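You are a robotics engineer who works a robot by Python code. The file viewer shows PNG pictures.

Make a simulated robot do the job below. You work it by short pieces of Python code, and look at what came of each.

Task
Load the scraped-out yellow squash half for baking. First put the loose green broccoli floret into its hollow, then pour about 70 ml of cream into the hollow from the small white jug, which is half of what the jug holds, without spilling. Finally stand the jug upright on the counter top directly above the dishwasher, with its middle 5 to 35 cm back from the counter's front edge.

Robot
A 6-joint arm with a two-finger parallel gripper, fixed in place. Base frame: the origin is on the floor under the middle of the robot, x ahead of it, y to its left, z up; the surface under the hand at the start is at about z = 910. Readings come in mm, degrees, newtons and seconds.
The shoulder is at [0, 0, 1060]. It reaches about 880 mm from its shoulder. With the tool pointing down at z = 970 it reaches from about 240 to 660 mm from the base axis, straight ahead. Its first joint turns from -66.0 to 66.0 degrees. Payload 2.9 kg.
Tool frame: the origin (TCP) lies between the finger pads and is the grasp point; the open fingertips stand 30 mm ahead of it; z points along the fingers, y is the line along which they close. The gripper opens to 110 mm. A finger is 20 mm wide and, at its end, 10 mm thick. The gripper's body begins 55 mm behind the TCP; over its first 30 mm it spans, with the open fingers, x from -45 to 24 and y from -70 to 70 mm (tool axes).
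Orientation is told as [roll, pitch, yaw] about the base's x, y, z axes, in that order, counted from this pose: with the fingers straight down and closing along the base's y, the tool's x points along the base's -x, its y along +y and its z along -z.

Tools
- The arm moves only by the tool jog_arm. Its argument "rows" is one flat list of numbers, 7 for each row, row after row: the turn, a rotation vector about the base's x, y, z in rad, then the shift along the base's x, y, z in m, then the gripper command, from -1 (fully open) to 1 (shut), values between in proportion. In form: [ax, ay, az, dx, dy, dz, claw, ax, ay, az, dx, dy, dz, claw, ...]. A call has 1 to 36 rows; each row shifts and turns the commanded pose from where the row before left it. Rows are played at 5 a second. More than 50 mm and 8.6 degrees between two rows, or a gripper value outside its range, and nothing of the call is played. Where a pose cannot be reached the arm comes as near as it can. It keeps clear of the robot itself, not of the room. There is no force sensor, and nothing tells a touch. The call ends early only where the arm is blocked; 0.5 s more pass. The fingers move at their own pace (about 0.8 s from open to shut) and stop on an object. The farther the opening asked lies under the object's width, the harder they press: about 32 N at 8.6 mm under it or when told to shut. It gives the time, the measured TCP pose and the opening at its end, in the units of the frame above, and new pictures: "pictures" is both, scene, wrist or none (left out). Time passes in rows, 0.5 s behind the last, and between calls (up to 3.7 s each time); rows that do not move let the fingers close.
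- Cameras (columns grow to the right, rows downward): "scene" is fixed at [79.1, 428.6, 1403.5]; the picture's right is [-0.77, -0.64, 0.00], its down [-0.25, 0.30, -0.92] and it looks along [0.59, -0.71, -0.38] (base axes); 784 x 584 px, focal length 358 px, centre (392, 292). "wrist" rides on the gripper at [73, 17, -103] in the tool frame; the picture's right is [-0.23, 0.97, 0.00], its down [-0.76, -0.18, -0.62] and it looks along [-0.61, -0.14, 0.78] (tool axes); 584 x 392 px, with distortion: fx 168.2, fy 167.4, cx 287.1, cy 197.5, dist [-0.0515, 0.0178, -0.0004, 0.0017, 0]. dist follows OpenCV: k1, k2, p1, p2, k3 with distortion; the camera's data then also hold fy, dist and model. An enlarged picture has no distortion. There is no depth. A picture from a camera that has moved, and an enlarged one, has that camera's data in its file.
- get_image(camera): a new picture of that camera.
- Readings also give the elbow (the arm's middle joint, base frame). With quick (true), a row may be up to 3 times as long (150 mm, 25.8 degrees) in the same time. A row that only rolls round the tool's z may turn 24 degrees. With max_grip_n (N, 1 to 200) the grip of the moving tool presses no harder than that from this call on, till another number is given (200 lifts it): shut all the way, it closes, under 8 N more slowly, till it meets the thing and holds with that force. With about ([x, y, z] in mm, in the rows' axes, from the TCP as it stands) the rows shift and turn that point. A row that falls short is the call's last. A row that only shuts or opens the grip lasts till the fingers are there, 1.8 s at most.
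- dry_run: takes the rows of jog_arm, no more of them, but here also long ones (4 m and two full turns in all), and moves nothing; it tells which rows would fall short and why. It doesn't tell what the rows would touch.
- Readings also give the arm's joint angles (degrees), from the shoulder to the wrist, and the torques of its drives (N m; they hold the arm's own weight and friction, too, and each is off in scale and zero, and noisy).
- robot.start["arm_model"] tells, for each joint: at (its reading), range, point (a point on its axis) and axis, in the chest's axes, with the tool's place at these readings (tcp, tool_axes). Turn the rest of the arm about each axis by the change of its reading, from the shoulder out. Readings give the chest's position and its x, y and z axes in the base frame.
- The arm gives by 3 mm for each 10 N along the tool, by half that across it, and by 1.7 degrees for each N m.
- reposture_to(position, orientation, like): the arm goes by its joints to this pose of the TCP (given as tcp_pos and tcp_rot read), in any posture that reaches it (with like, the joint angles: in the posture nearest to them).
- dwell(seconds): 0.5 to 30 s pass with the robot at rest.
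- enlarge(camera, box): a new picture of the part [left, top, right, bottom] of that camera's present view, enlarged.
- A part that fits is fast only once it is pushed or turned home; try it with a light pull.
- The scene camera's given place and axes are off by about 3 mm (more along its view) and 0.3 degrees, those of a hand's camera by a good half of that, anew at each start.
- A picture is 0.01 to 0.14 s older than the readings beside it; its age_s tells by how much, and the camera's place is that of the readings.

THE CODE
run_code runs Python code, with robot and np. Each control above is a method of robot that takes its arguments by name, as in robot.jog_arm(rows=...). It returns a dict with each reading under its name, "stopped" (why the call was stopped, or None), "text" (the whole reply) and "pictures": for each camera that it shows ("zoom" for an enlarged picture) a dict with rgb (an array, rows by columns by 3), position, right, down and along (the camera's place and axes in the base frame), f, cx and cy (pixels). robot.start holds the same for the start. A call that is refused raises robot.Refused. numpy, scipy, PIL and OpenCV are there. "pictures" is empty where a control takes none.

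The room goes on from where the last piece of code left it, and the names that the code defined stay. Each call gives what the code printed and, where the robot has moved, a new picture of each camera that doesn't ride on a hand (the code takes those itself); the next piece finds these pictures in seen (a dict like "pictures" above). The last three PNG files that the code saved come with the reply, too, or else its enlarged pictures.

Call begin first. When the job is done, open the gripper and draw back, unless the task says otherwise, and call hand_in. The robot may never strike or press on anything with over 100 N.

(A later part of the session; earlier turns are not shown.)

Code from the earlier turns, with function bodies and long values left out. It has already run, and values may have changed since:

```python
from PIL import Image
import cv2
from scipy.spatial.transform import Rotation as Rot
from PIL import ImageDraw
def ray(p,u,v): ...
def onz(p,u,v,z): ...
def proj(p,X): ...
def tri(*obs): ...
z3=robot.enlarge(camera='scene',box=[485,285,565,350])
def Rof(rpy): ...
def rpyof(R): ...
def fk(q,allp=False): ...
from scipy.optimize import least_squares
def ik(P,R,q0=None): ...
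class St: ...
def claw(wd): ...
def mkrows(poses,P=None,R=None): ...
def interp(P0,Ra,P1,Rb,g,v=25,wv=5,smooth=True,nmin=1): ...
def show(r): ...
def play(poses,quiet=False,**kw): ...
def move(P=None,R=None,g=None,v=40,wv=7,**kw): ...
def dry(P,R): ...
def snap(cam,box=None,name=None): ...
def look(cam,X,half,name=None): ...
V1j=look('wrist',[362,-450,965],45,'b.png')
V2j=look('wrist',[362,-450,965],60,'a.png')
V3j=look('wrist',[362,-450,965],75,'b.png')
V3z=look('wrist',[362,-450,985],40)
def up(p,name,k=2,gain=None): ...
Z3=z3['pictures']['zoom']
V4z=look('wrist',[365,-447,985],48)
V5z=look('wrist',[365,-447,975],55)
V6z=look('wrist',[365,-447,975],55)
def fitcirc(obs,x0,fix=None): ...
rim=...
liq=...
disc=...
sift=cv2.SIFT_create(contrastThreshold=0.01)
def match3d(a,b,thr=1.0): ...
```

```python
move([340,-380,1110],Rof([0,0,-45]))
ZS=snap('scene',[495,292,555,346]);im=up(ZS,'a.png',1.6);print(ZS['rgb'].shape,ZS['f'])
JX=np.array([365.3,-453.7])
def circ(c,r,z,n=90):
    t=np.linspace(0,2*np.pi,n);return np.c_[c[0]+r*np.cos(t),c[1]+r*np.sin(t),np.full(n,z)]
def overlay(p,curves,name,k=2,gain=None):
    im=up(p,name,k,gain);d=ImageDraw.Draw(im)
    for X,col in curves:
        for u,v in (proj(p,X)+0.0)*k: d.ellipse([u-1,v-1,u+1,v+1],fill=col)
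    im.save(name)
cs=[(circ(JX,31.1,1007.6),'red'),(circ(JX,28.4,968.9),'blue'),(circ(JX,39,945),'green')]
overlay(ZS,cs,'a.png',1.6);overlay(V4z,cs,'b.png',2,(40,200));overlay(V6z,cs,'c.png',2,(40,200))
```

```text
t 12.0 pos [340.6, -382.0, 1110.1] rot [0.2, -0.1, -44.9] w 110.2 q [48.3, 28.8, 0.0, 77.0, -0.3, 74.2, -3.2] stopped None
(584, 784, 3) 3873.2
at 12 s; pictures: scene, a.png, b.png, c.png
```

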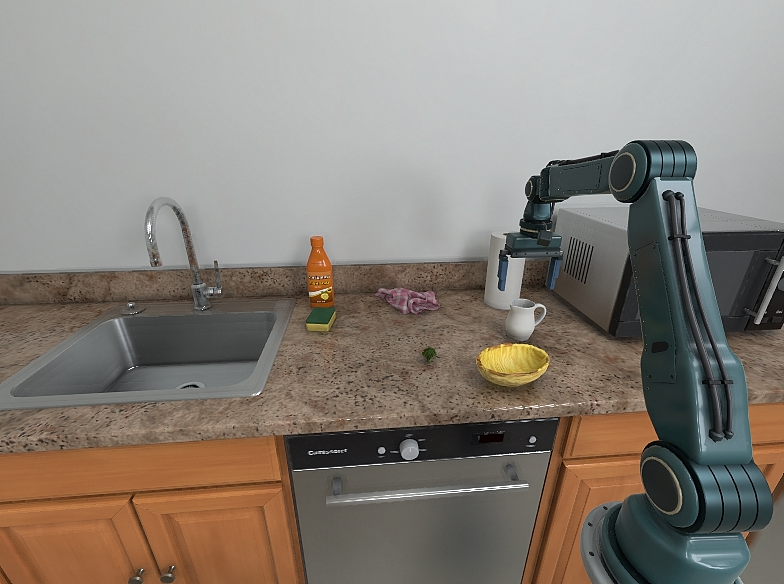

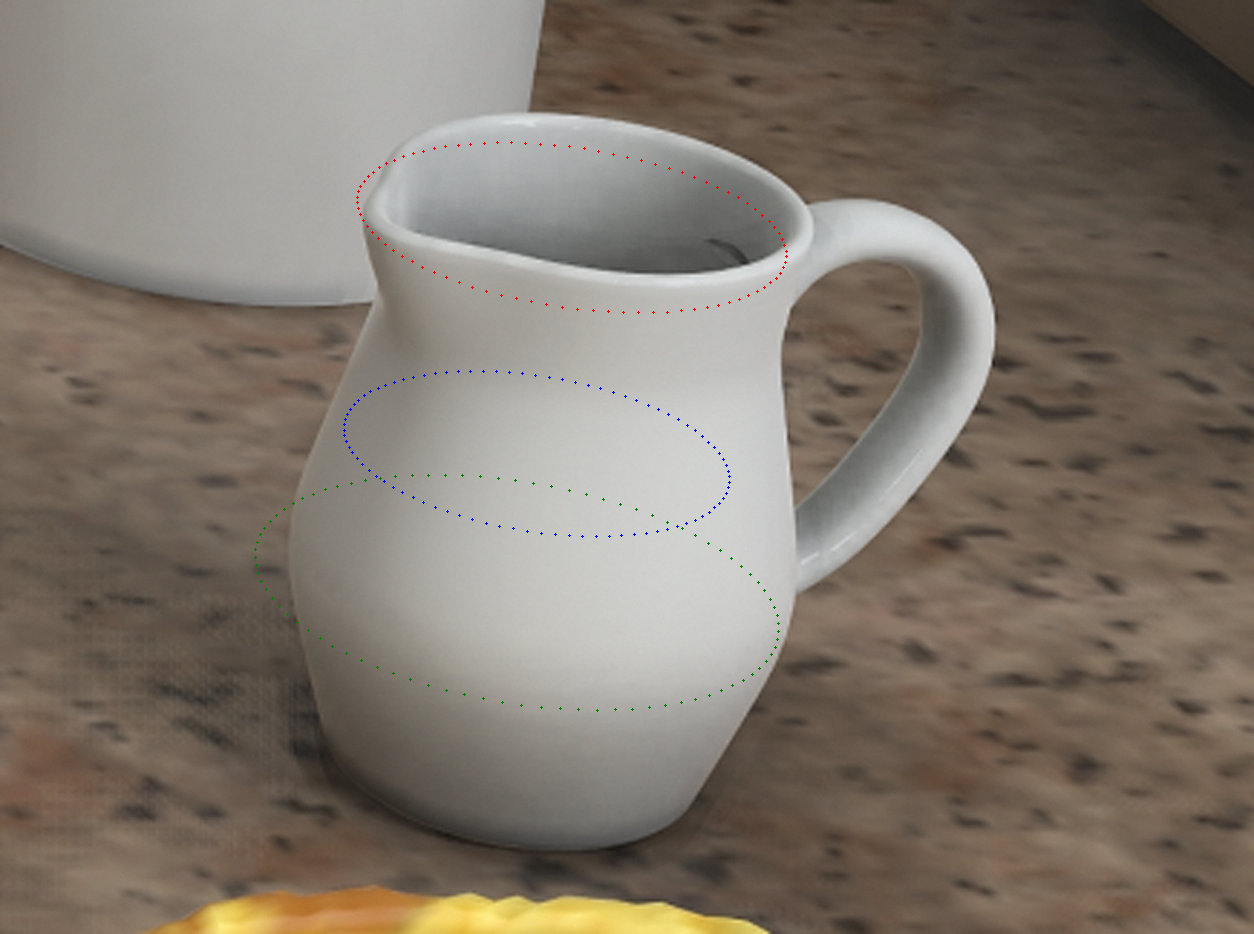

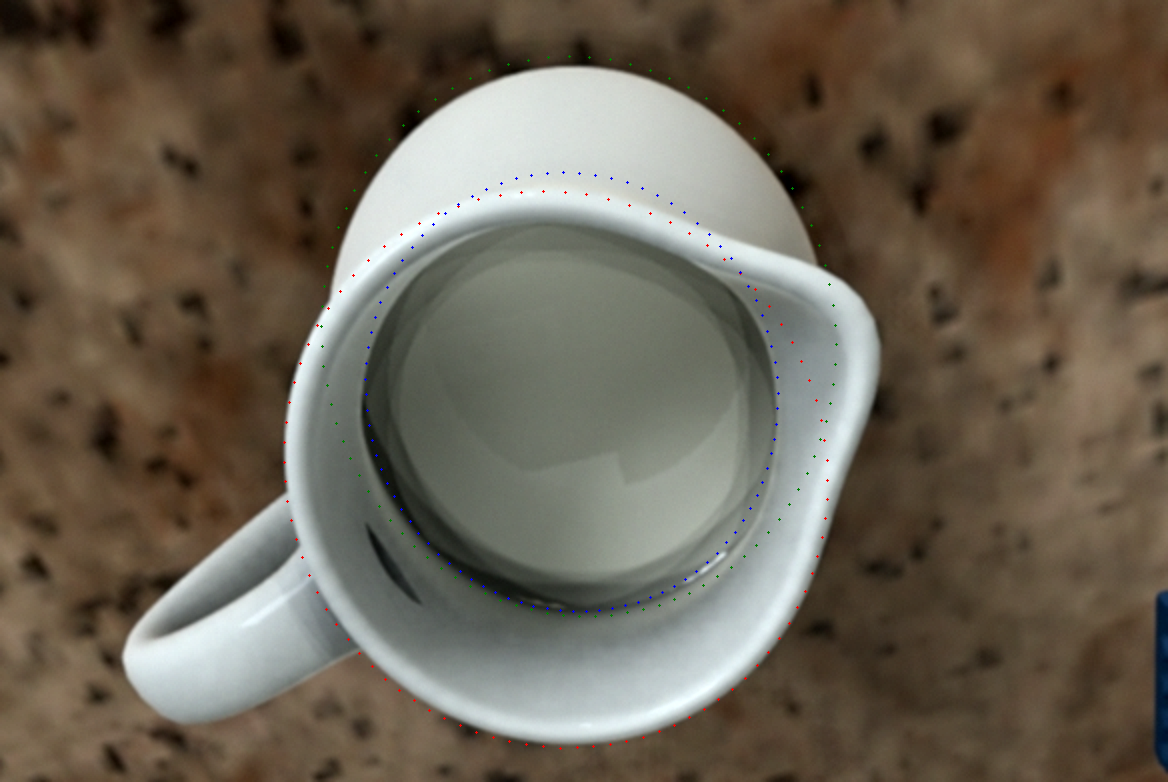

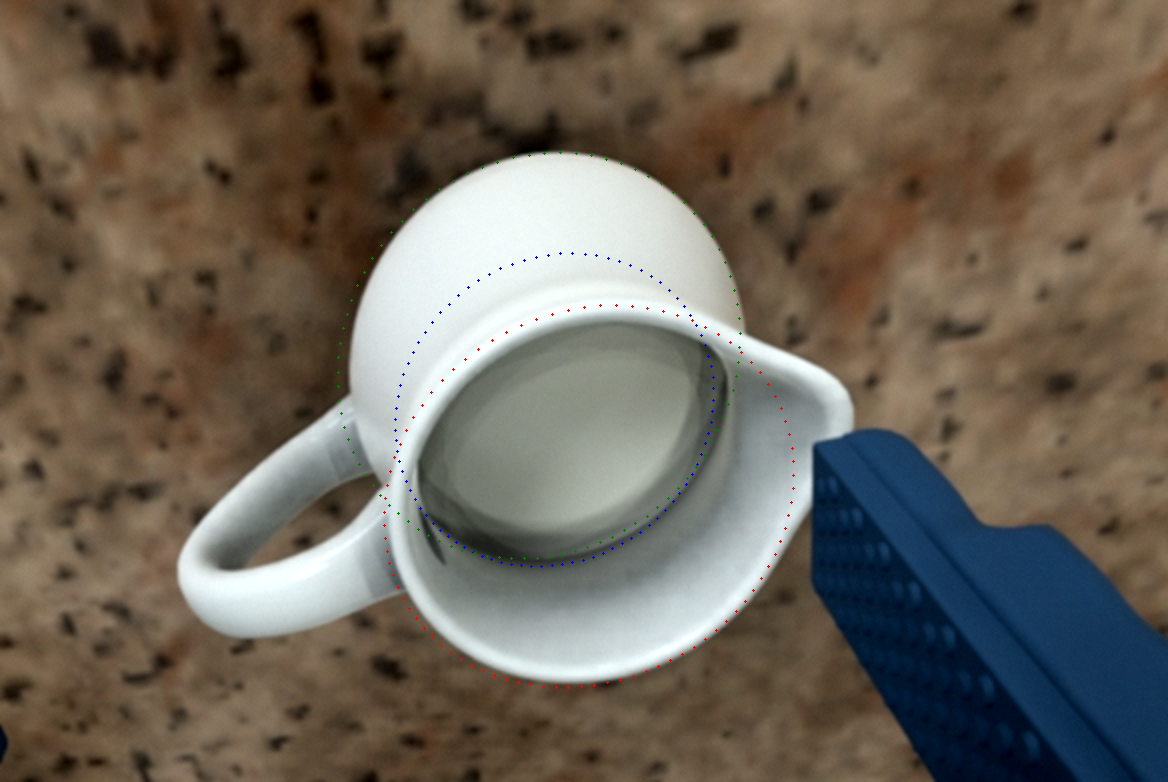

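```python
ZSc=dict(ZS);ZSc['cx']+=25/1.6;ZSc['cy']-=27/1.6
a=ZS['rgb'].astype(float)
sat=(a[...,0]-a[...,2])/(a.sum(2)/3+1)
sat=cv2.GaussianBlur(sat,(0,0),1.0)
mask=(sat<0.2).astype('uint8')
Image.fromarray((np.clip(sat*600,0,255)).astype('uint8')).save('c.png')
L=[];Rr=[]
for v in range(196,500,4):
    c=340
    u=c
    while mask[v,u]:u-=1
    L.append((u+.5,v));u=c
    while mask[v,u]:u+=1
    Rr.append((u-.5,v))
zs=np.arange(910,1010,3.)
def prof(pts,p):
    out=[]
    for zz in zs:
        out.append(min(np.linalg.norm(onz(p,u,v,zz)[:2]-JX) for u,v in pts))
    return np.array(out)
pl=prof(L,ZSc);pr=prof([q for q in Rr if not(315<q[1]<375) ],ZSc)
for zz,l,r_ in zip(zs,pl,pr):print(zz-910,round(l,1),round(r_,1),round((l+r_)/2,1))
im=up(ZS,'a.png',1.6);d=ImageDraw.Draw(im)
for u,v in L+Rr:d.ellipse([u*1.6-1,v*1.6-1,u*1.6+1,v*1.6+1],fill='red')
for X in [circ(JX,31.1,1007.6),circ(JX,28,911)]:
    for u,v in proj(ZSc,X)*1.6:d.ellipse([u-1,v-1,u+1,v+1],fill='blue')
im.save('a.png')
```

```text
0.0 20.5 28.2 24.4
3.0 21.9 28.9 25.4
6.0 24.1 29.9 27.0
9.0 26.1 30.9 28.5
12.0 29.2 31.9 30.5
15.0 31.7 32.9 32.3
18.0 32.1 33.9 33.0
21.0 33.2 35.0 34.1
24.0 35.2 35.7 35.5
27.0 36.6 36.5 36.5
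30.0 37.1 37.0 37.1
33.0 37.3 37.5 37.4
36.0 37.6 37.5 37.6
39.0 37.3 38.0 37.7
42.0 37.1 39.4 38.2
45.0 36.5 39.2 37.9
48.0 35.9 36.8 36.3
51.0 35.2 35.4 35.3
54.0 34.5 34.7 34.6
57.0 33.7 34.0 33.9
60.0 33.1 33.4 33.2
63.0 32.5 32.7 32.6
66.0 32.0 32.0 32.0
69.0 31.4 31.4 31.4
72.0 30.8 30.9 30.8
75.0 31.0 30.1 30.5
78.0 32.6 29.8 31.2
81.0 35.3 29.8 32.6
84.0 39.0 30.0 34.5
87.0 43.4 30.9 37.1
90.0 48.3 33.1 40.7
93.0 53.6 36.5 45.0
96.0 59.2 40.7 49.9
99.0 64.9 45.6 55.2
at 12 s; pictures: c.png, a.png
```

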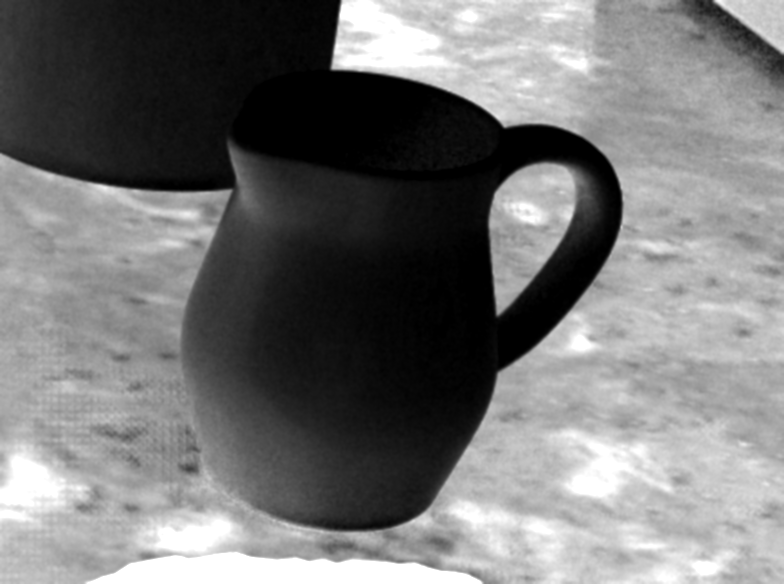

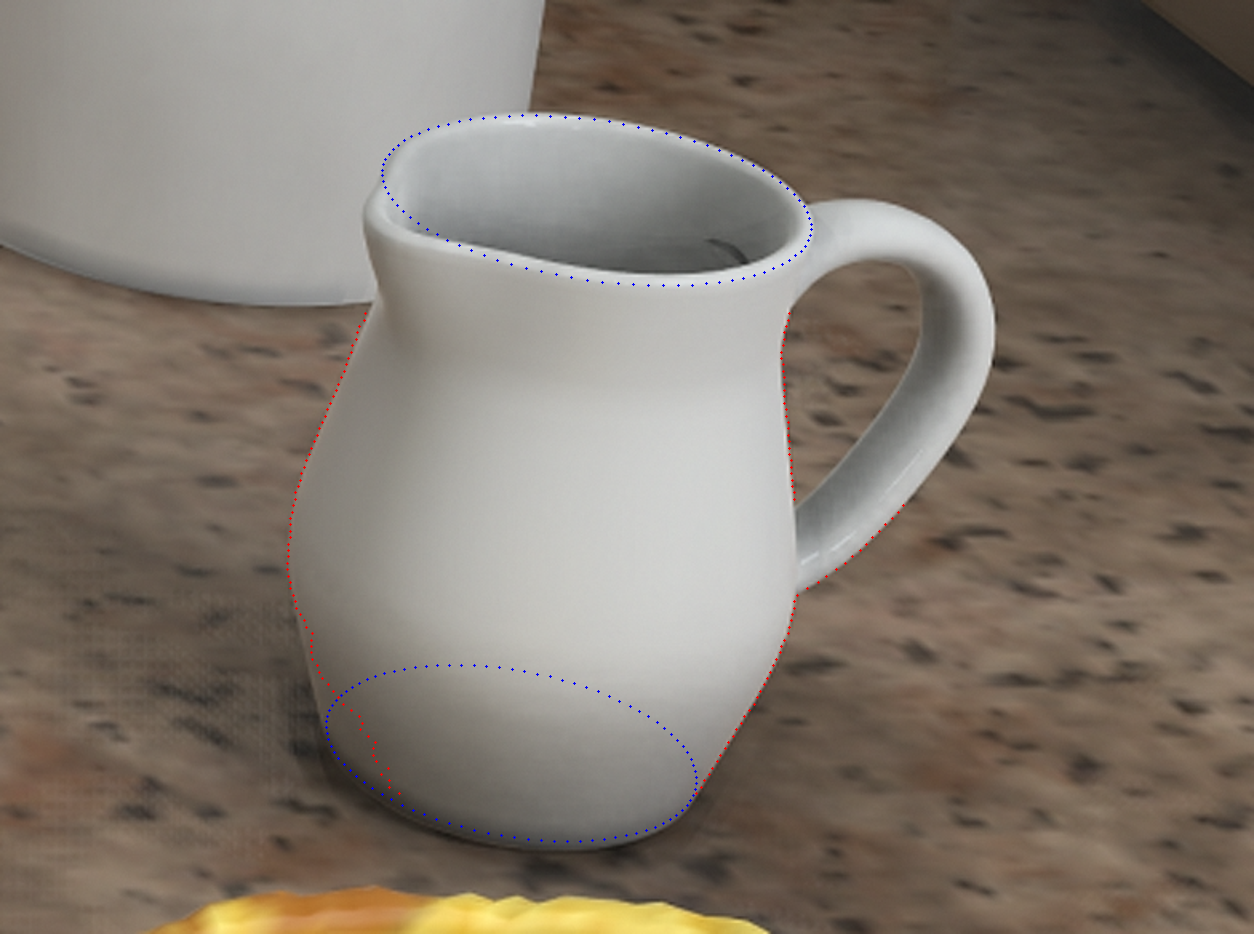

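```python
from scipy.ndimage import map_coordinates
import io
def samp(p,X):
    uv=proj(p,X);g=p['rgb'].astype(float).mean(2)
    return map_coordinates(g,[uv[:,1]-.5,uv[:,0]-.5],order=1,mode='nearest')
# per view: refit rim centre at z=1007.6, then far-side intensity along z on r=30
rimd={id(p):pts for p,pts,k in rim}
rows=[]
for nm,p in [('V1j',V1j),('V2j',V2j),('V5z',V5z),('V6z',V6z),('V4z',V4z),('V3z',V3z)]:
    dv=JX-p['position'][:2];a0=np.arctan2(dv[1],dv[0])
    zz=np.arange(1015,925,-.5)
    pr_=np.mean([samp(p,np.c_[np.full(len(zz),JX[0]+30*np.cos(a0+da)),np.full(len(zz),JX[1]+30*np.sin(a0+da)),zz]) for da in np.radians([-6,-3,0,3,6])],0)
    print(nm,'dist',round(np.linalg.norm(dv)),'z',p['position'][2],'slope',round((np.linalg.norm(dv)+30)/(p['position'][2]-965),2))
    print(' '.join(f'{z_:.0f}:{v:.0f}' for z_,v in list(zip(zz,pr_))[::4]))
up(V1j,'a.png',2,(40,200))
```

```text
V1j dist 218 z 1213.3 slope 1.0
1015:70 1013:86 1011:82 1009:159 1007:164 1005:143 1003:138 1001:133 999:127 997:122 995:115 993:109 991:103 989:97 987:94 985:89 983:81 981:75 979:71 977:68 975:64 973:62 971:57 969:50 967:43 965:35 963:43 961:53 959:64 957:74 955:84 953:92 951:98 949:96 947:113 945:176 943:175 941:152 939:145 937:144 935:144 933:144 931:145 929:145 927:146
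V2j dist 125 z 1203.2 slope 0.65
1015:89 1013:93 1011:96 1009:157 1007:186 1005:172 1003:162 1001:156 999:152 997:147 995:141 993:135 991:131 989:125 987:118 985:111 983:105 981:97 979:91 977:86 975:81 973:74 971:69 969:61 967:53 965:47 963:53 961:58 959:65 957:73 955:79 953:86 951:95 949:104 947:112 945:117 943:118 941:118 939:119 937:119 935:120 933:120 931:120 929:120 927:120
V5z dist 117 z 1172.6 slope 0.71
1015:36 1013:33 1011:34 1009:35 1007:35 1005:35 1003:36 1001:33 999:35 997:36 995:35 993:36 991:37 989:43 987:49 985:56 983:62 981:66 979:67 977:64 975:63 973:63 971:61 969:57 967:52 965:43 963:37 961:40 959:45 957:59 955:68 953:74 951:84 949:93 947:95 945:96 943:97 941:97 939:98 937:99 935:100 933:100 931:101 929:102 927:103
V6z dist 85 z 1173.0 slope 0.55
1015:92 1013:93 1011:86 1009:102 1007:181 1005:198 1003:185 1001:178 999:176 997:172 995:168 993:164 991:159 989:153 987:146 985:139 983:130 981:121 979:114 977:110 975:110 973:108 971:105 969:101 967:93 965:81 963:94 961:102 959:99 957:108 955:117 953:121 951:128 949:140 947:148 945:148 943:148 941:147 939:145 937:144 935:143 933:142 931:141 929:140 927:139
V4z dist 51 z 1161.6 slope 0.41
1015:86 1013:85 1011:81 1009:83 1007:156 1005:179 1003:171 1001:158 999:153 997:150 995:146 993:141 991:137 989:133 987:128 985:123 983:117 981:111 979:108 977:103 975:99 973:97 971:93 969:89 967:81 965:65 963:70 961:59 959:67 957:70 955:76 953:84 951:92 949:106 947:113 945:113 943:113 941:113 939:113 937:113 935:113 933:113 931:113 929:114 927:114
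V3z dist 28 z 1200.5 slope 0.25
1015:90 1013:93 1011:140 1009:167 1007:185 1005:187 1003:180 1001:167 999:160 997:155 995:153 993:150 991:145 989:141 987:137 985:134 983:129 981:125 979:120 977:116 975:114 973:116 971:116 969:104 967:97 965:78 963:79 961:84 959:90 957:95 955:98 953:101 951:99 949:100 947:110 945:121 943:123 941:123 939:123 937:123 935:123 933:122 931:122 929:123 927:123
at 12 s; pictures: a.png
```

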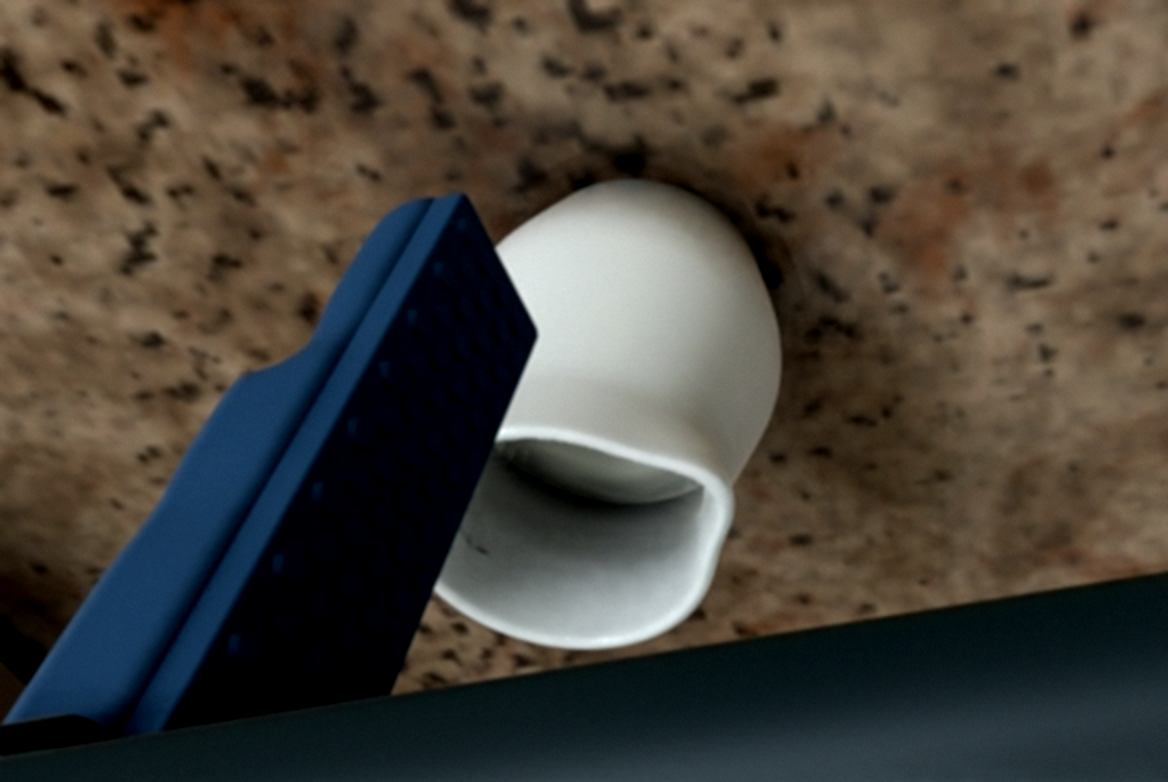

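```python
move([430,-170,1070],Rof([0,0,-22]))
B1=look('wrist',[478,-191,930],28);up(B1,'a.png',1.5,(0,200))
move([500,-200,1050],Rof([0,0,-22]))
B2=look('wrist',[478,-191,930],35);up(B2,'b.png',1.5,(0,200))
BS=snap('scene',[410,340,450,370]);up(BS,'c.png',1,(0,200))
print(B1['position'],B2['position'])
```

```text
t 14.4 pos [428.9, -171.0, 1069.7] rot [0.0, 0.0, -21.7] w 110.2 q [21.7, 23.0, 0.0, 94.0, 0.2, 63.2, -0.2] stopped None
t 15.7 pos [498.8, -201.6, 1051.0] rot [0.0, 0.1, -21.7] w 110.2 q [21.9, 35.7, 0.0, 76.2, 0.2, 68.2, -0.3] stopped None
[ 369.2 -127.6 1172. ] [ 439.8 -157.3 1154.2]
at 16 s; pictures: scene, a.png, b.png, c.png
```

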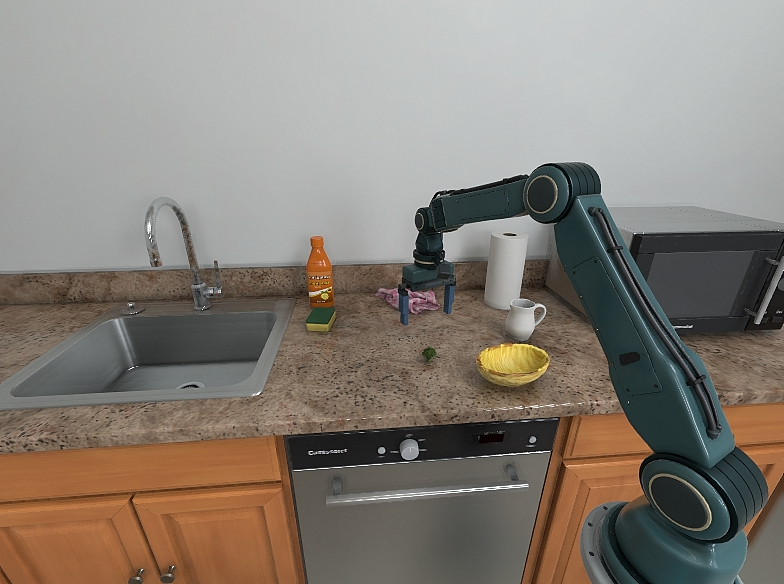

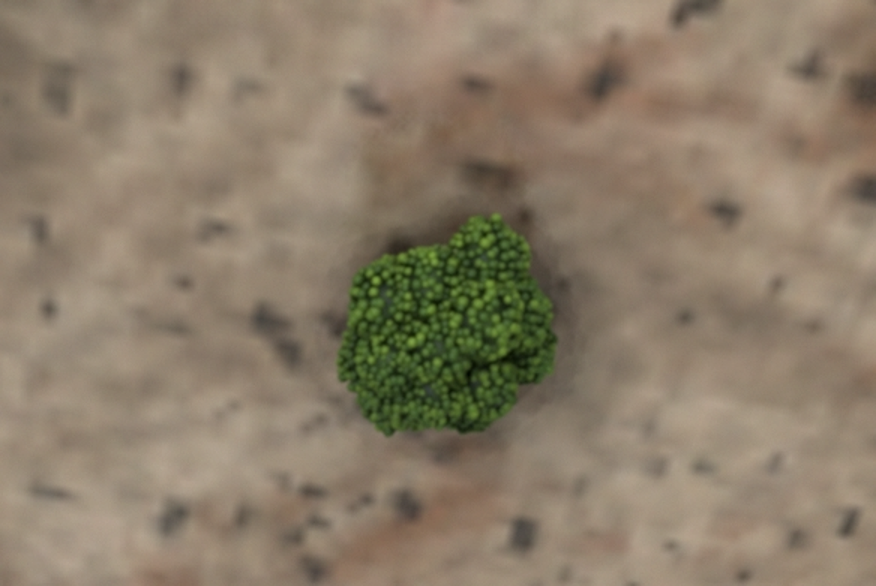

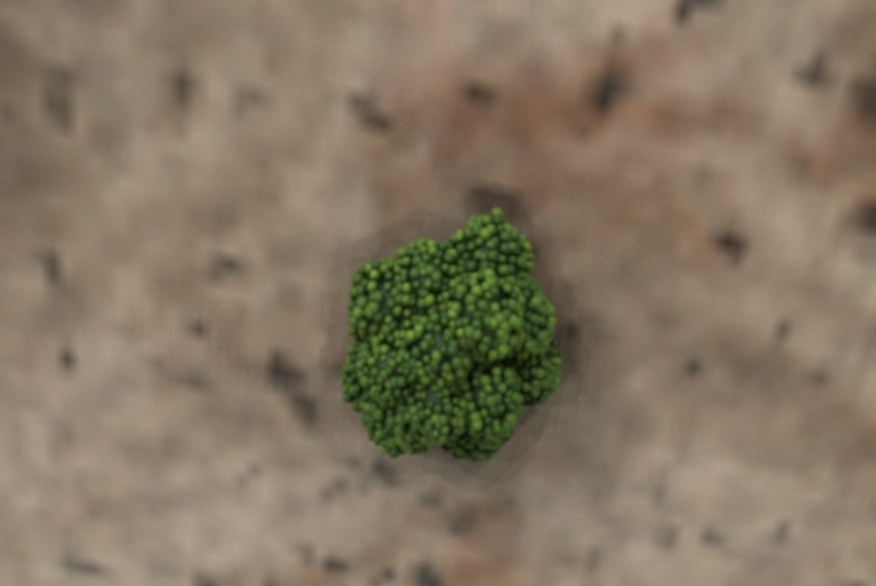

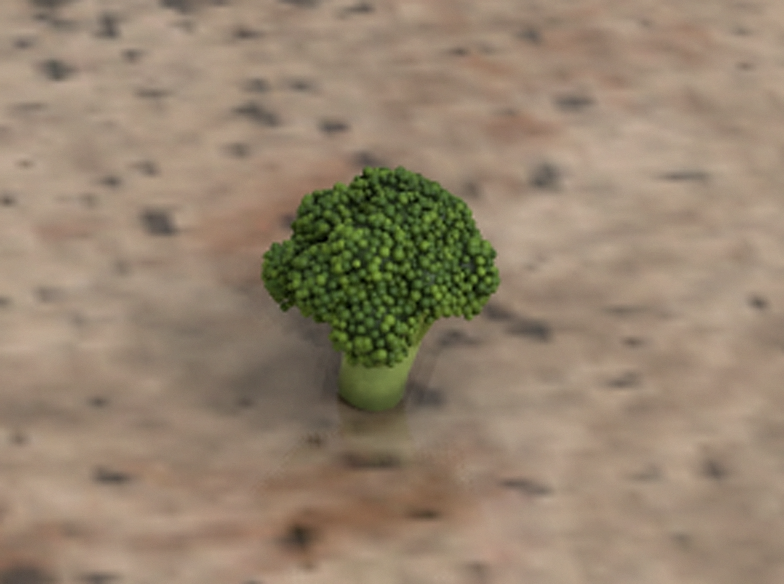

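```python
M=match3d(B1,B2,1.5);print(len(M));hb=M[M[:,2]>918];print(len(hb),hb.mean(0),hb.max(0),'counter',np.median(M[M[:,2]<918][:,2]))
print(tri((B1,447/1.5,335/1.5),(B2,450/1.5,345/1.5)))
for uv in [(343,380),(560,375),(497,210),(480,462),(355,275),(395,455)]: print(onz(B2,uv[0]/1.5,uv[1]/1.5,933))
SQ=[]
for P,yw in [([330,-200,1075],-35),([350,-290,1075],-40),([270,-290,1075],-45),([270,-215,1075],-40)]:
    move(P,Rof([0,0,yw]),quiet=True);SQ.append(look('wrist',[297,-247,945],80))
up(SQ[1],'a.png',2);up(SQ[3],'b.png',2)
SQS0=snap('scene',[468,332,558,398]);up(SQS0,'c.png',1.3)
```

```text
235
102 [ 478.3 -190.9  936.8    0.4] [ 493.1 -178.1  941.4    0.5] counter 905.9203316994649
(array([ 484. , -193.3,  930.4]), [0.4, 0.4])
[ 478.2 -209.3  933. ]
[ 497.1 -181.   933. ]
[ 472.5 -176.1  933. ]
[ 501. -199.  933.]
[ 467.4 -198.5  933. ]
[ 492.2 -209.6  933. ]
at 21 s; pictures: scene, a.png, b.png, c.png
```

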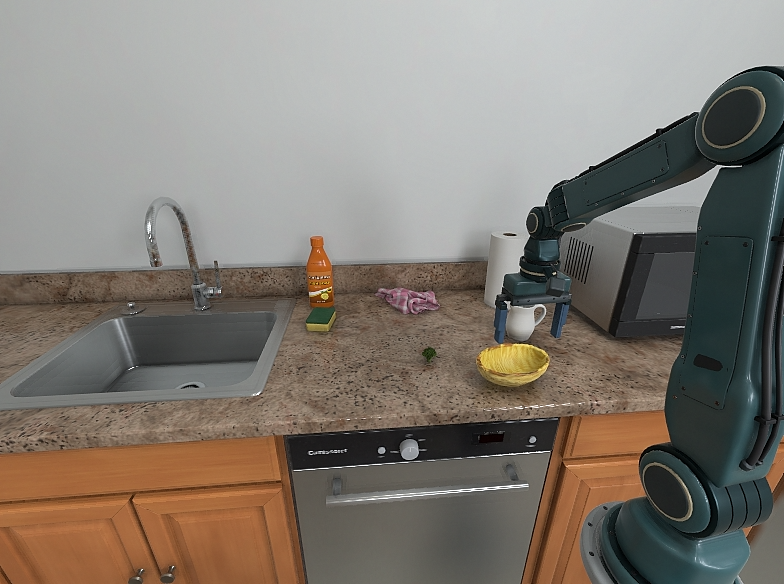

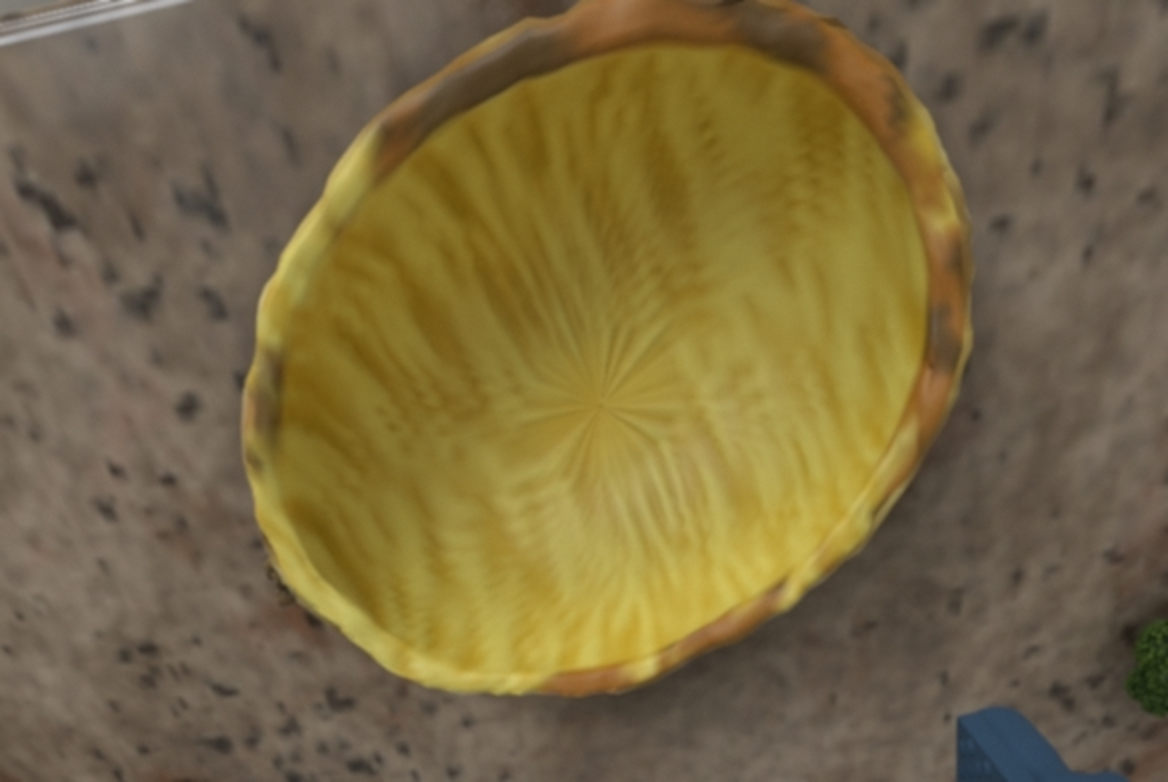

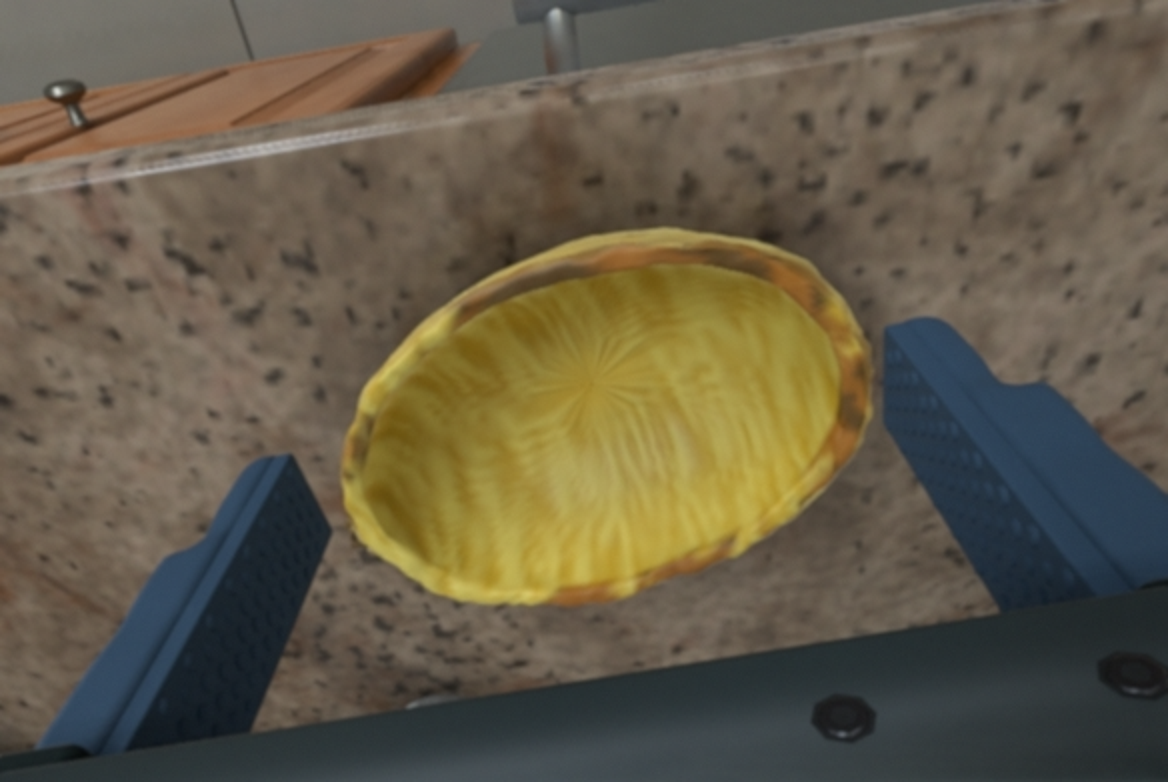

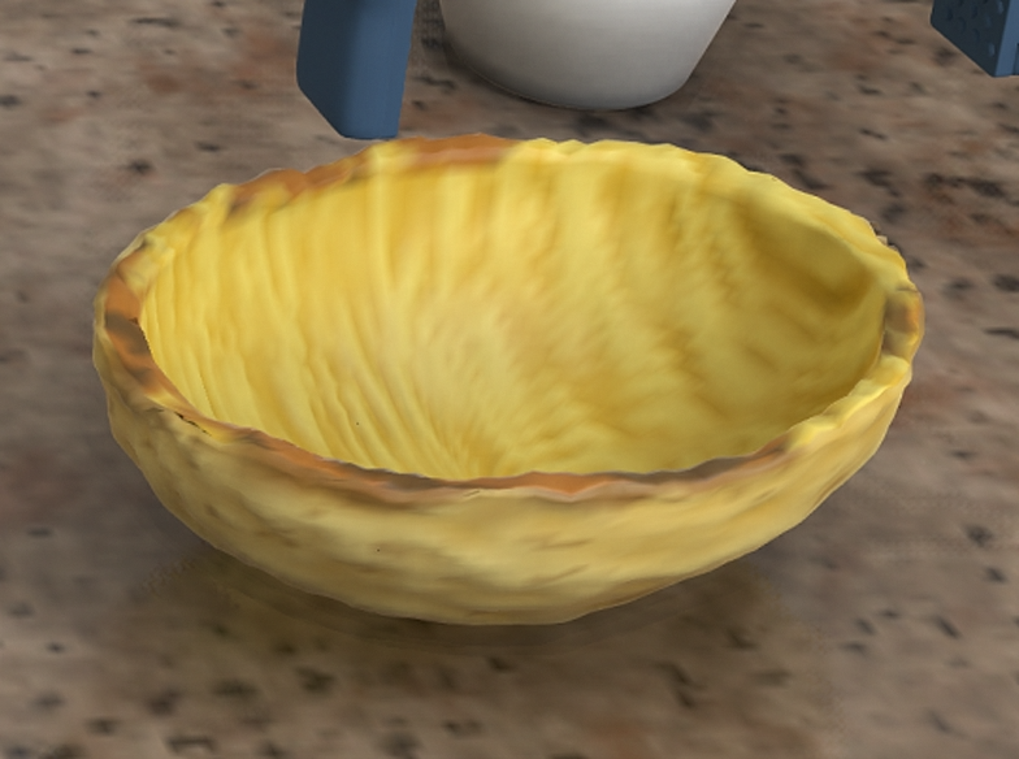

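```python
from scipy.ndimage import gaussian_filter,uniform_filter,median_filter
def feats(p):
    g=cv2.createCLAHE(3,(6,6)).apply(cv2.cvtColor(p['rgb'],cv2.COLOR_RGB2GRAY))
    return sift.detectAndCompute(g,None)
def refine(views,zc=910,band=6):
    F=[feats(p) for p in views];prs=[]
    for i in range(len(views)):
        for j in range(i):
            for m,n in cv2.BFMatcher().knnMatch(F[i][1],F[j][1],k=2):
                if m.distance<.72*n.distance:
                    a=np.array(F[i][0][m.queryIdx].pt)+.25;b=np.array(F[j][0][m.trainIdx].pt)+.25
                    X,e=tri((views[i],*a),(views[j],*b))
                    if max(e)<2 and 890<X[2]<1020: prs.append((i,j,ray(views[i],*a)[1],ray(views[j],*b)[1],abs(X[2]-zc)<band))
    I=np.array([p[0] for p in prs]);J=np.array([p[1] for p in prs]);A=np.array([p[2] for p in prs]);B=np.array([p[3] for p in prs]);on=np.array([p[4] for p in prs])
    O=np.array([p['position'] for p in views],float)
    def f(x):
        x=x.reshape(-1,6);o=O+x[:,:3];Rm=Rot.from_rotvec(np.radians(x[:,3:])).as_matrix()
        a=np.einsum('nij,nj->ni',Rm[I],A);b=np.einsum('nij,nj->ni',Rm[J],B)
        pa=o[I]+a*((zc-o[I,2])/a[:,2])[:,None];pb=o[J]+b*((zc-o[J,2])/b[:,2])[:,None]
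        n=np.cross(a,b);n/=np.linalg.norm(n,axis=1)[:,None]
        return np.r_[(pa-pb)[on,:2].ravel(),((o[I]-o[J])*n).sum(1)[~on],x[:,:3].ravel()*.5,x[:,3:].ravel()*2]
    s=least_squares(f,np.zeros(6*len(views)),loss='soft_l1',f_scale=.3);x=s.x.reshape(-1,6)
    print(len(prs),on.sum(),np.median(abs(s.fun)).round(2));print(np.round(x,2).tolist())
    out=[]
    for p,xx in zip(views,x):
        q=dict(p);Rm=Rot.from_rotvec(np.radians(xx[3:])).as_matrix();q['position']=p['position']+xx[:3]
        for k in('right','down','along'):q[k]=Rm@p[k]
        out.append(q)
    return out
SQr=refine(SQ)
gx,gy=np.meshgrid(np.arange(210,400,.7),np.arange(-350,-160,.7),indexing='ij')
def sweep(views,zsw):
    G=[(p['rgb'].astype(float)@np.array([.3,.4,.3])) for p in views];cost=[]
    for zz in zsw:
        X=np.c_[gx.ravel(),gy.ravel(),np.full(gx.size,zz)];N=[]
        for p,g in zip(views,G):
            uv=proj(p,X);a=map_coordinates(g,[uv[:,1]-.5,uv[:,0]-.5],order=1,mode='nearest').reshape(gx.shape)
            a=a-gaussian_filter(a,4);N.append(a/np.sqrt(gaussian_filter(a*a,5)+.2))
        c=0
        for i in range(len(N)):
            for j in range(i):c=c+gaussian_filter(N[i]*N[j],4)
        cost.append(c/6)
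    cost=np.array(cost);return zsw[cost.argmax(0)],cost.max(0)
HM,CF=sweep(SQr,np.arange(905,985,1.))
col=cv2.applyColorMap(((HM-905)/80*255).astype('uint8'),cv2.COLORMAP_JET)[...,::-1]
Image.fromarray(col).resize((816,816)).save('a.png')
print('   ',np.round(gy[0,::12]).astype(int))
for i in range(0,gx.shape[0],12):print(int(gx[i,0]),' '.join('%3d'%(h-910) for h in HM[i,::12]))
print('pole',tri((SQr[1],602/2,405/2),(SQr[3],594/2,383/2)))
```

```text
2754 1436 0.1
[[-3.49, -7.92, -44.56, -0.16, 0.1, 0.0], [-8.89, 7.87, -44.13, -0.08, 0.01, -0.0], [5.08, 5.88, -44.98, -0.11, 0.13, -0.03], [4.25, -5.86, -45.41, -0.06, 0.08, -0.06]]
    [-350 -342 -333 -325 -316 -308 -300 -291 -283 -274 -266 -258 -249 -241
 -232 -224 -216 -207 -199 -190 -182 -174 -165]
210  -2   2   1   1   2   2  -1   2   1  -1  -1   1   1  -1   0   0   0  20  73  74  46  20   8
218  -3   2  -2   0   1  -2   0   1  -2   2   1   1  -1   1   1   0   0  53  74  51  55  14  12
226   0   3  -3   1  -1   1   3  -1   4  29  -1   0   2  -1   0   0   0   1   0   0   0  20  58
235   3  31  -3  -1   0   4  51  15  58  58  43  44  43   0  -2   2   1  -1  40  28  28  64  46
243  67  -2  -1   3   2  50  70  46  46  46  45  45  44  44  45  42   1   0  -3  -1  59  54  52
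251   4  -5   6   2  -5  41  45  46  10  27  22  29  23  62  43  44  42  -4   2   0  -1  -3  63
260   4  -3   3  39  69  43  47  39  25  18  17  15  17  18  20   2  44  43   1   0   0  16  68
268   7   5   6  15  48  45  48  23  16  16  12  10  10  11  12  15  22  45  42   3   1   0  -3
277   4   2  54  40  45  46  43  21  18  13   9   6   6   7   8  11  16  23  43  38   1  -1   0
285   5  -3  -2  -5  69  46  31  18  17   9   7   6   5   5   6   8  10  16  24  43  43  -1  -1
293   1   3  67  72  10  45  48  31  17  10   7   6   6   6   6   6   8  12  21  43  42   0   0
302   4  71  74  61  58  -5  46  31  13  14   9   6   6   6   6   7   8  11  19  25  43  -3   0
310  -3   2   1  35  68  59  44  45  32  17  14   7   7   6   6   8  10  12  18  31  44   7   0
319  -3   2  70  74  58  57  37  43  41  25  20  12  10   9   9   9  11  17  19  27  43  42   0
327   3  -1  74  74  49  53  28  37  43  45  30  21  17  12  19  15  18  20  25  42  44  37   1
335   3  -1   3   1  45  19  71  -5  39  42  45  42  30  23  21  23  23  25  43  45  37   6   1
344  -2   2   1  -2   3  -3  74  55  62  32  35  42  45  46  49  46  46  46  47  46  23   1   0
352  -3   0   7  -5   3  -5  -1  27  14  45  43  39  61  42  44  44  45  41  63  63  67  -1   0
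361  -2  -3   2   9  -1   1  73   3   2   4  38  12  43  55  -5  70  12  13  32  12  57  -4  -2
369  -5  -5   3  -4   1  -2   0  -1   2   5   0  59  60   1   1  -5  64  -5   0  -2  -4  -1  -2
377  68  -5  -2   1  -1  -1  -2   0   0   1   5   2  48   4  67  -4   2   1  41   1   2   1   0
386  33  35  -5  -1   0   5  -5  -3   0   4   1   1   3  13   1  -1   1   2   1  -2   2   1   0
394  -4  11  15  -4  -4   2  -1  -2  -2  -1   1   1   0   3   3   0  -1  -1   0   2  -2  -1  -2
pole (array([ 294.8, -241.9,  915.3]), [0.0, 0.0])
at 21 s; pictures: a.png
```

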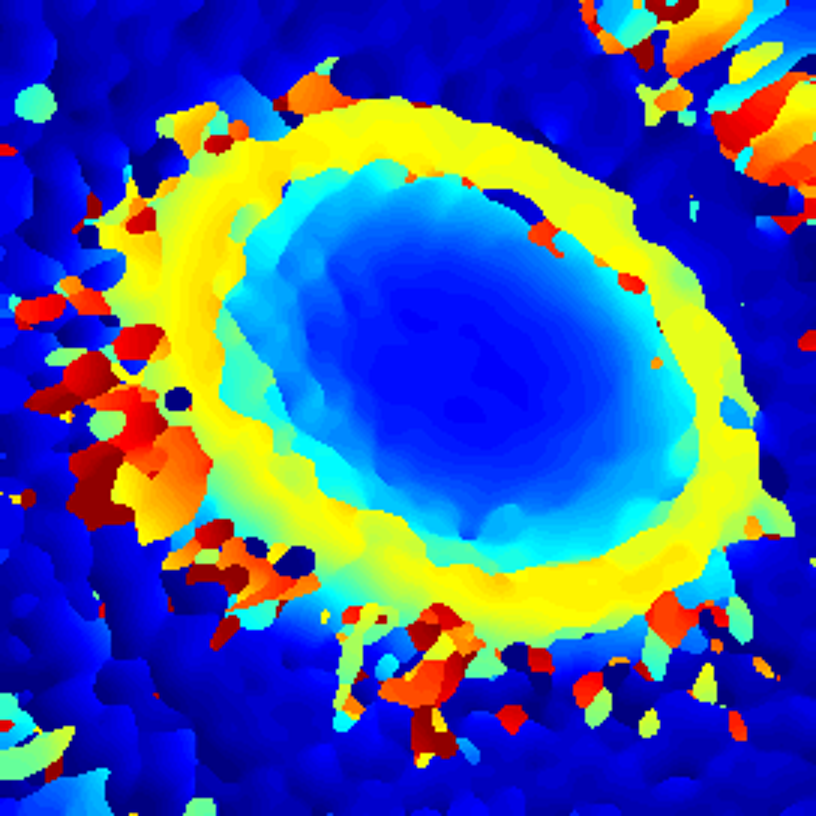

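```python
def refine(views,zc=910,band=6):
    F=[feats(p) for p in views];prs=[]
    for i in range(len(views)):
        for j in range(i):
            for m,n in cv2.BFMatcher().knnMatch(F[i][1],F[j][1],k=2):
                if m.distance<.72*n.distance:
                    a=np.array(F[i][0][m.queryIdx].pt)+.25;b=np.array(F[j][0][m.trainIdx].pt)+.25
                    X,e=tri((views[i],*a),(views[j],*b))
                    if max(e)<2 and 890<X[2]<1020: prs.append((i,j,ray(views[i],*a)[1],ray(views[j],*b)[1],abs(X[2]-zc)<band and np.hypot(X[0]-297,X[1]+247)>60))
    I=np.array([p[0] for p in prs]);J=np.array([p[1] for p in prs]);A=np.array([p[2] for p in prs]);B=np.array([p[3] for p in prs]);on=np.array([p[4] for p in prs])
    O=np.array([p['position'] for p in views],float)
    def unp(x):
        x=x.reshape(-1,6).copy();x[:,:3]-=x[:,:3].mean(0);return x
    def f(x0):
        x=unp(x0);o=O+x[:,:3];Rm=Rot.from_rotvec(np.radians(x[:,3:])).as_matrix()
        a=np.einsum('nij,nj->ni',Rm[I],A);b=np.einsum('nij,nj->ni',Rm[J],B)
        pa=o[I]+a*((zc-o[I,2])/a[:,2])[:,None];pb=o[J]+b*((zc-o[J,2])/b[:,2])[:,None]
        n=np.cross(a,b);n/=np.linalg.norm(n,axis=1)[:,None]
        return np.r_[(pa-pb)[on,:2].ravel(),((o[I]-o[J])*n).sum(1)[~on],x0.reshape(-1,6)[:,:3].ravel()*.5,x[:,3:].ravel()*2]
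    s=least_squares(f,np.zeros(6*len(views)),loss='soft_l1',f_scale=.3);x=unp(s.x)
    print(len(prs),on.sum(),np.median(abs(s.fun)).round(2));print(np.round(x,2).tolist())
    out=[]
    for p,xx in zip(views,x):
        q=dict(p);Rm=Rot.from_rotvec(np.radians(xx[3:])).as_matrix();q['position']=p['position']+xx[:3]
        for k in('right','down','along'):q[k]=Rm@p[k]
        out.append(q)
    return out
SQr=refine(SQ)
HM,CF=sweep(SQr,np.arange(905,985,1.))
col=cv2.applyColorMap(((HM-905)/80*255).astype('uint8'),cv2.COLORMAP_JET)[...,::-1]
Image.fromarray(col).resize((816,816)).save('a.png')
print('   ',' '.join('%3d'%-g for g in gy[0,::12]))
for i in range(0,gx.shape[0],12):print(int(gx[i,0]),' '.join('%3d'%(h-910) for h in HM[i,::12]))
print('pole',tri((SQr[1],602/2,405/2),(SQr[3],594/2,383/2)))
rimin=np.array([onz(SQr[1],u/2,v/2,963) for u,v in [(280,430),(300,290),(375,185),(480,105),(640,47),(760,52),(850,110),(915,210),(925,340),(890,450),(810,555),(700,630),(560,672),(430,660),(330,590),(285,510)]])
el=cv2.fitEllipse(rimin[:,:2].astype('float32'));print(el)
```

```text
2754 1351 0.12
[[0.68, -0.54, 0.32, -0.15, 0.09, 0.02], [-0.87, 1.02, 0.59, -0.1, -0.04, 0.03], [0.95, -0.37, -0.3, -0.11, 0.14, -0.02], [-0.76, -0.1, -0.61, -0.06, 0.08, -0.05]]
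    350 341 333 324 316 308 299 291 282 274 266 257 249 240 232 224 215 207 198 190 182 173 165
210  -2   1  -2  -2   2   2  -2   3   1   1   0  -1   2   0  -1  -2  10  41   1  64  68  17  47
218   4  -1   0   1   2   0   3  41  -4  -1   2   1   0  -1   1  -1  -3   5   4  71   0  53  23
226  -5  -1   1   8  12   3  64  69   1  -2   5  -1   0  -4   1   1   0   1  49  63  27  30  73
235  -1   3  56  34  69  20  -5  54  53  54  54  52   0  -1   1   4   0   1  50  39  68  43  57
243  72   0   1  47  53  56  57  55  55  54  56  53  54  54  52  -2   1   1  -1   0  70  30  47
251  51  -5  62  53  56  57  33  32  26  32  31  31  62  52  53  51  51  -3   2   0  -2  -3  74
260  51  67  50  55  40  35  30  23  21  20  20  22  23  25   3  52  53  49   1   0   1  -2  71
268  57  59  53  57  44  29  23  19  15  14  13  13  16  17  72  27  53  54   1   2   0   1   4
277  72  55  54  57  56  26  19  17  13  10  10   9  10  12  16  20  27  74  53  44   2   0   0
285  45  51  55  59  31  24  20  14   8   9   7   7   7   9  11  15  20  29  52  49   2  35   1
293  43  67  55  56  43  21  18  11   9   9   7   7   7   7   8  11  15  22  30  52  52   1   1
302   3  11  54  58  35  25  21  13   9   8   7   7   7   7   8   9  12  18  64  52  52  -1   2
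310  64  70  -5  56  35  29  17  15  11   7   7   7   7   7   8   9  11  18  24  31  52  47   0
319  47  66  45  30  56  35  23  21  16   9   9   7   7   7   8  10  13  18  24  29  52  22   3
327  69  74  68  49  51  53  30  31  21  13  11   9   8   9  10  12  13  19  24  36  52  52   3
335  52  60  66  66  -3  54  49  32  30  24  17  14  12  12  14  14  19  22  24  39  54  51  -5
344  -3  60  63  24  39  45  54  54  53  54  26  22  14  24  19  22  23  30  39  50  53  63  45
352   3  54  22  49  69  37  -5  51  54  50  50  36  29  26  29  29  29  36  52  54  52  14   5
361   0   4  -3   0  67  39  -5  41  41  49  54  55  57  52  54  55  55  55  57  55  29   1   1
369  -3   4  -5  -1  70  36  20  26  -5  50  44  52  54  55  55  55  56  54  74  21  69  45   2
377  -4   1   0   4   4   4  10  48  47  14  23  53  61  46  47  40   6  20  43  73  -5  37   0
386  44   6   0   2   0   4  -1   2  45  28  49  74  41  68  -5  11  11  -5  36   1  -1   2  -5
394  -1  13  -5  -2   0   0   3   5  68  69  72  -2   0   0  -4  -4  74  -4  -1   3  64  -1  23
pole (array([ 302.8, -252.3,  916.6]), [0.1, 0.1])
((302.29107666015625, -253.30738830566406), (104.98385620117188, 152.0074920654297), 148.79568481445312)
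at 21 s; pictures: a.png
```

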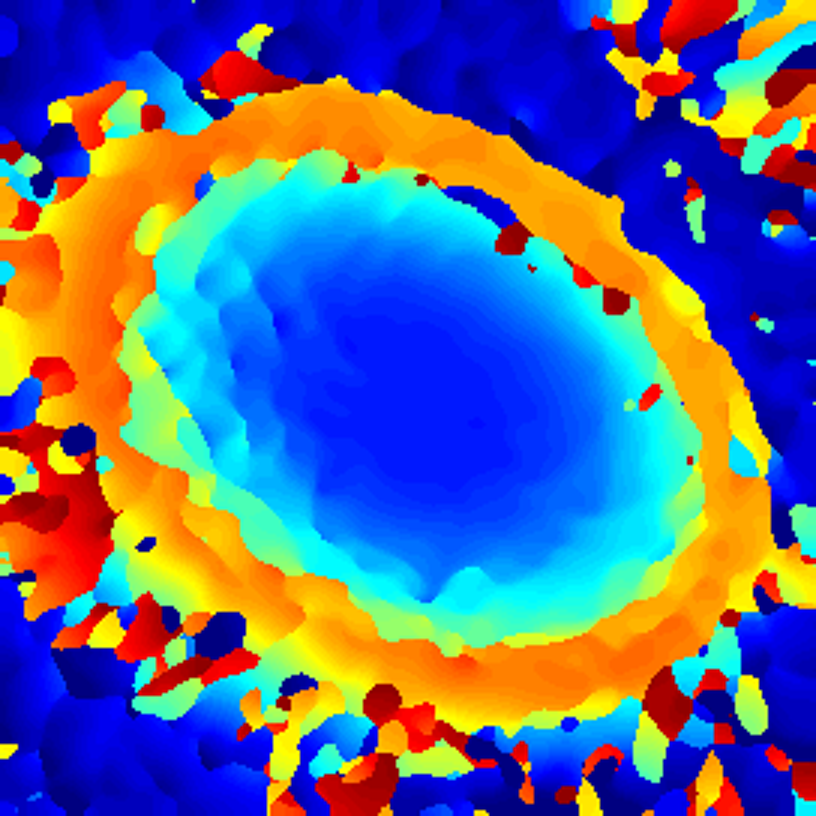

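```python
SC=np.array([302.5,-253.])
Rb=Rof([0,0,-31])
move([484.5,-193.5,1040],Rb,g=claw(70))
move([484.5,-193.5,985],v=25)
p=look('wrist',[484,-193,940],70);overlay(p,[(circ([484,-193.5],16,933),'red')],'a.png',2)
p=look('scene',[484,-193,950],40,'b.png')
```

```text
t 23.2 pos [485.2, -195.4, 1039.0] rot [0.0, 0.0, -30.9] w 70.2 q [21.8, 33.7, 0.0, 81.7, 0.1, 64.6, 9.0] stopped None
t 24.4 pos [483.8, -193.3, 984.2] rot [0.0, 0.0, -30.9] w 70.2 q [21.9, 37.4, 0.0, 86.3, 0.0, 56.5, 9.0] stopped None
at 24 s; pictures: scene, a.png, b.png
```

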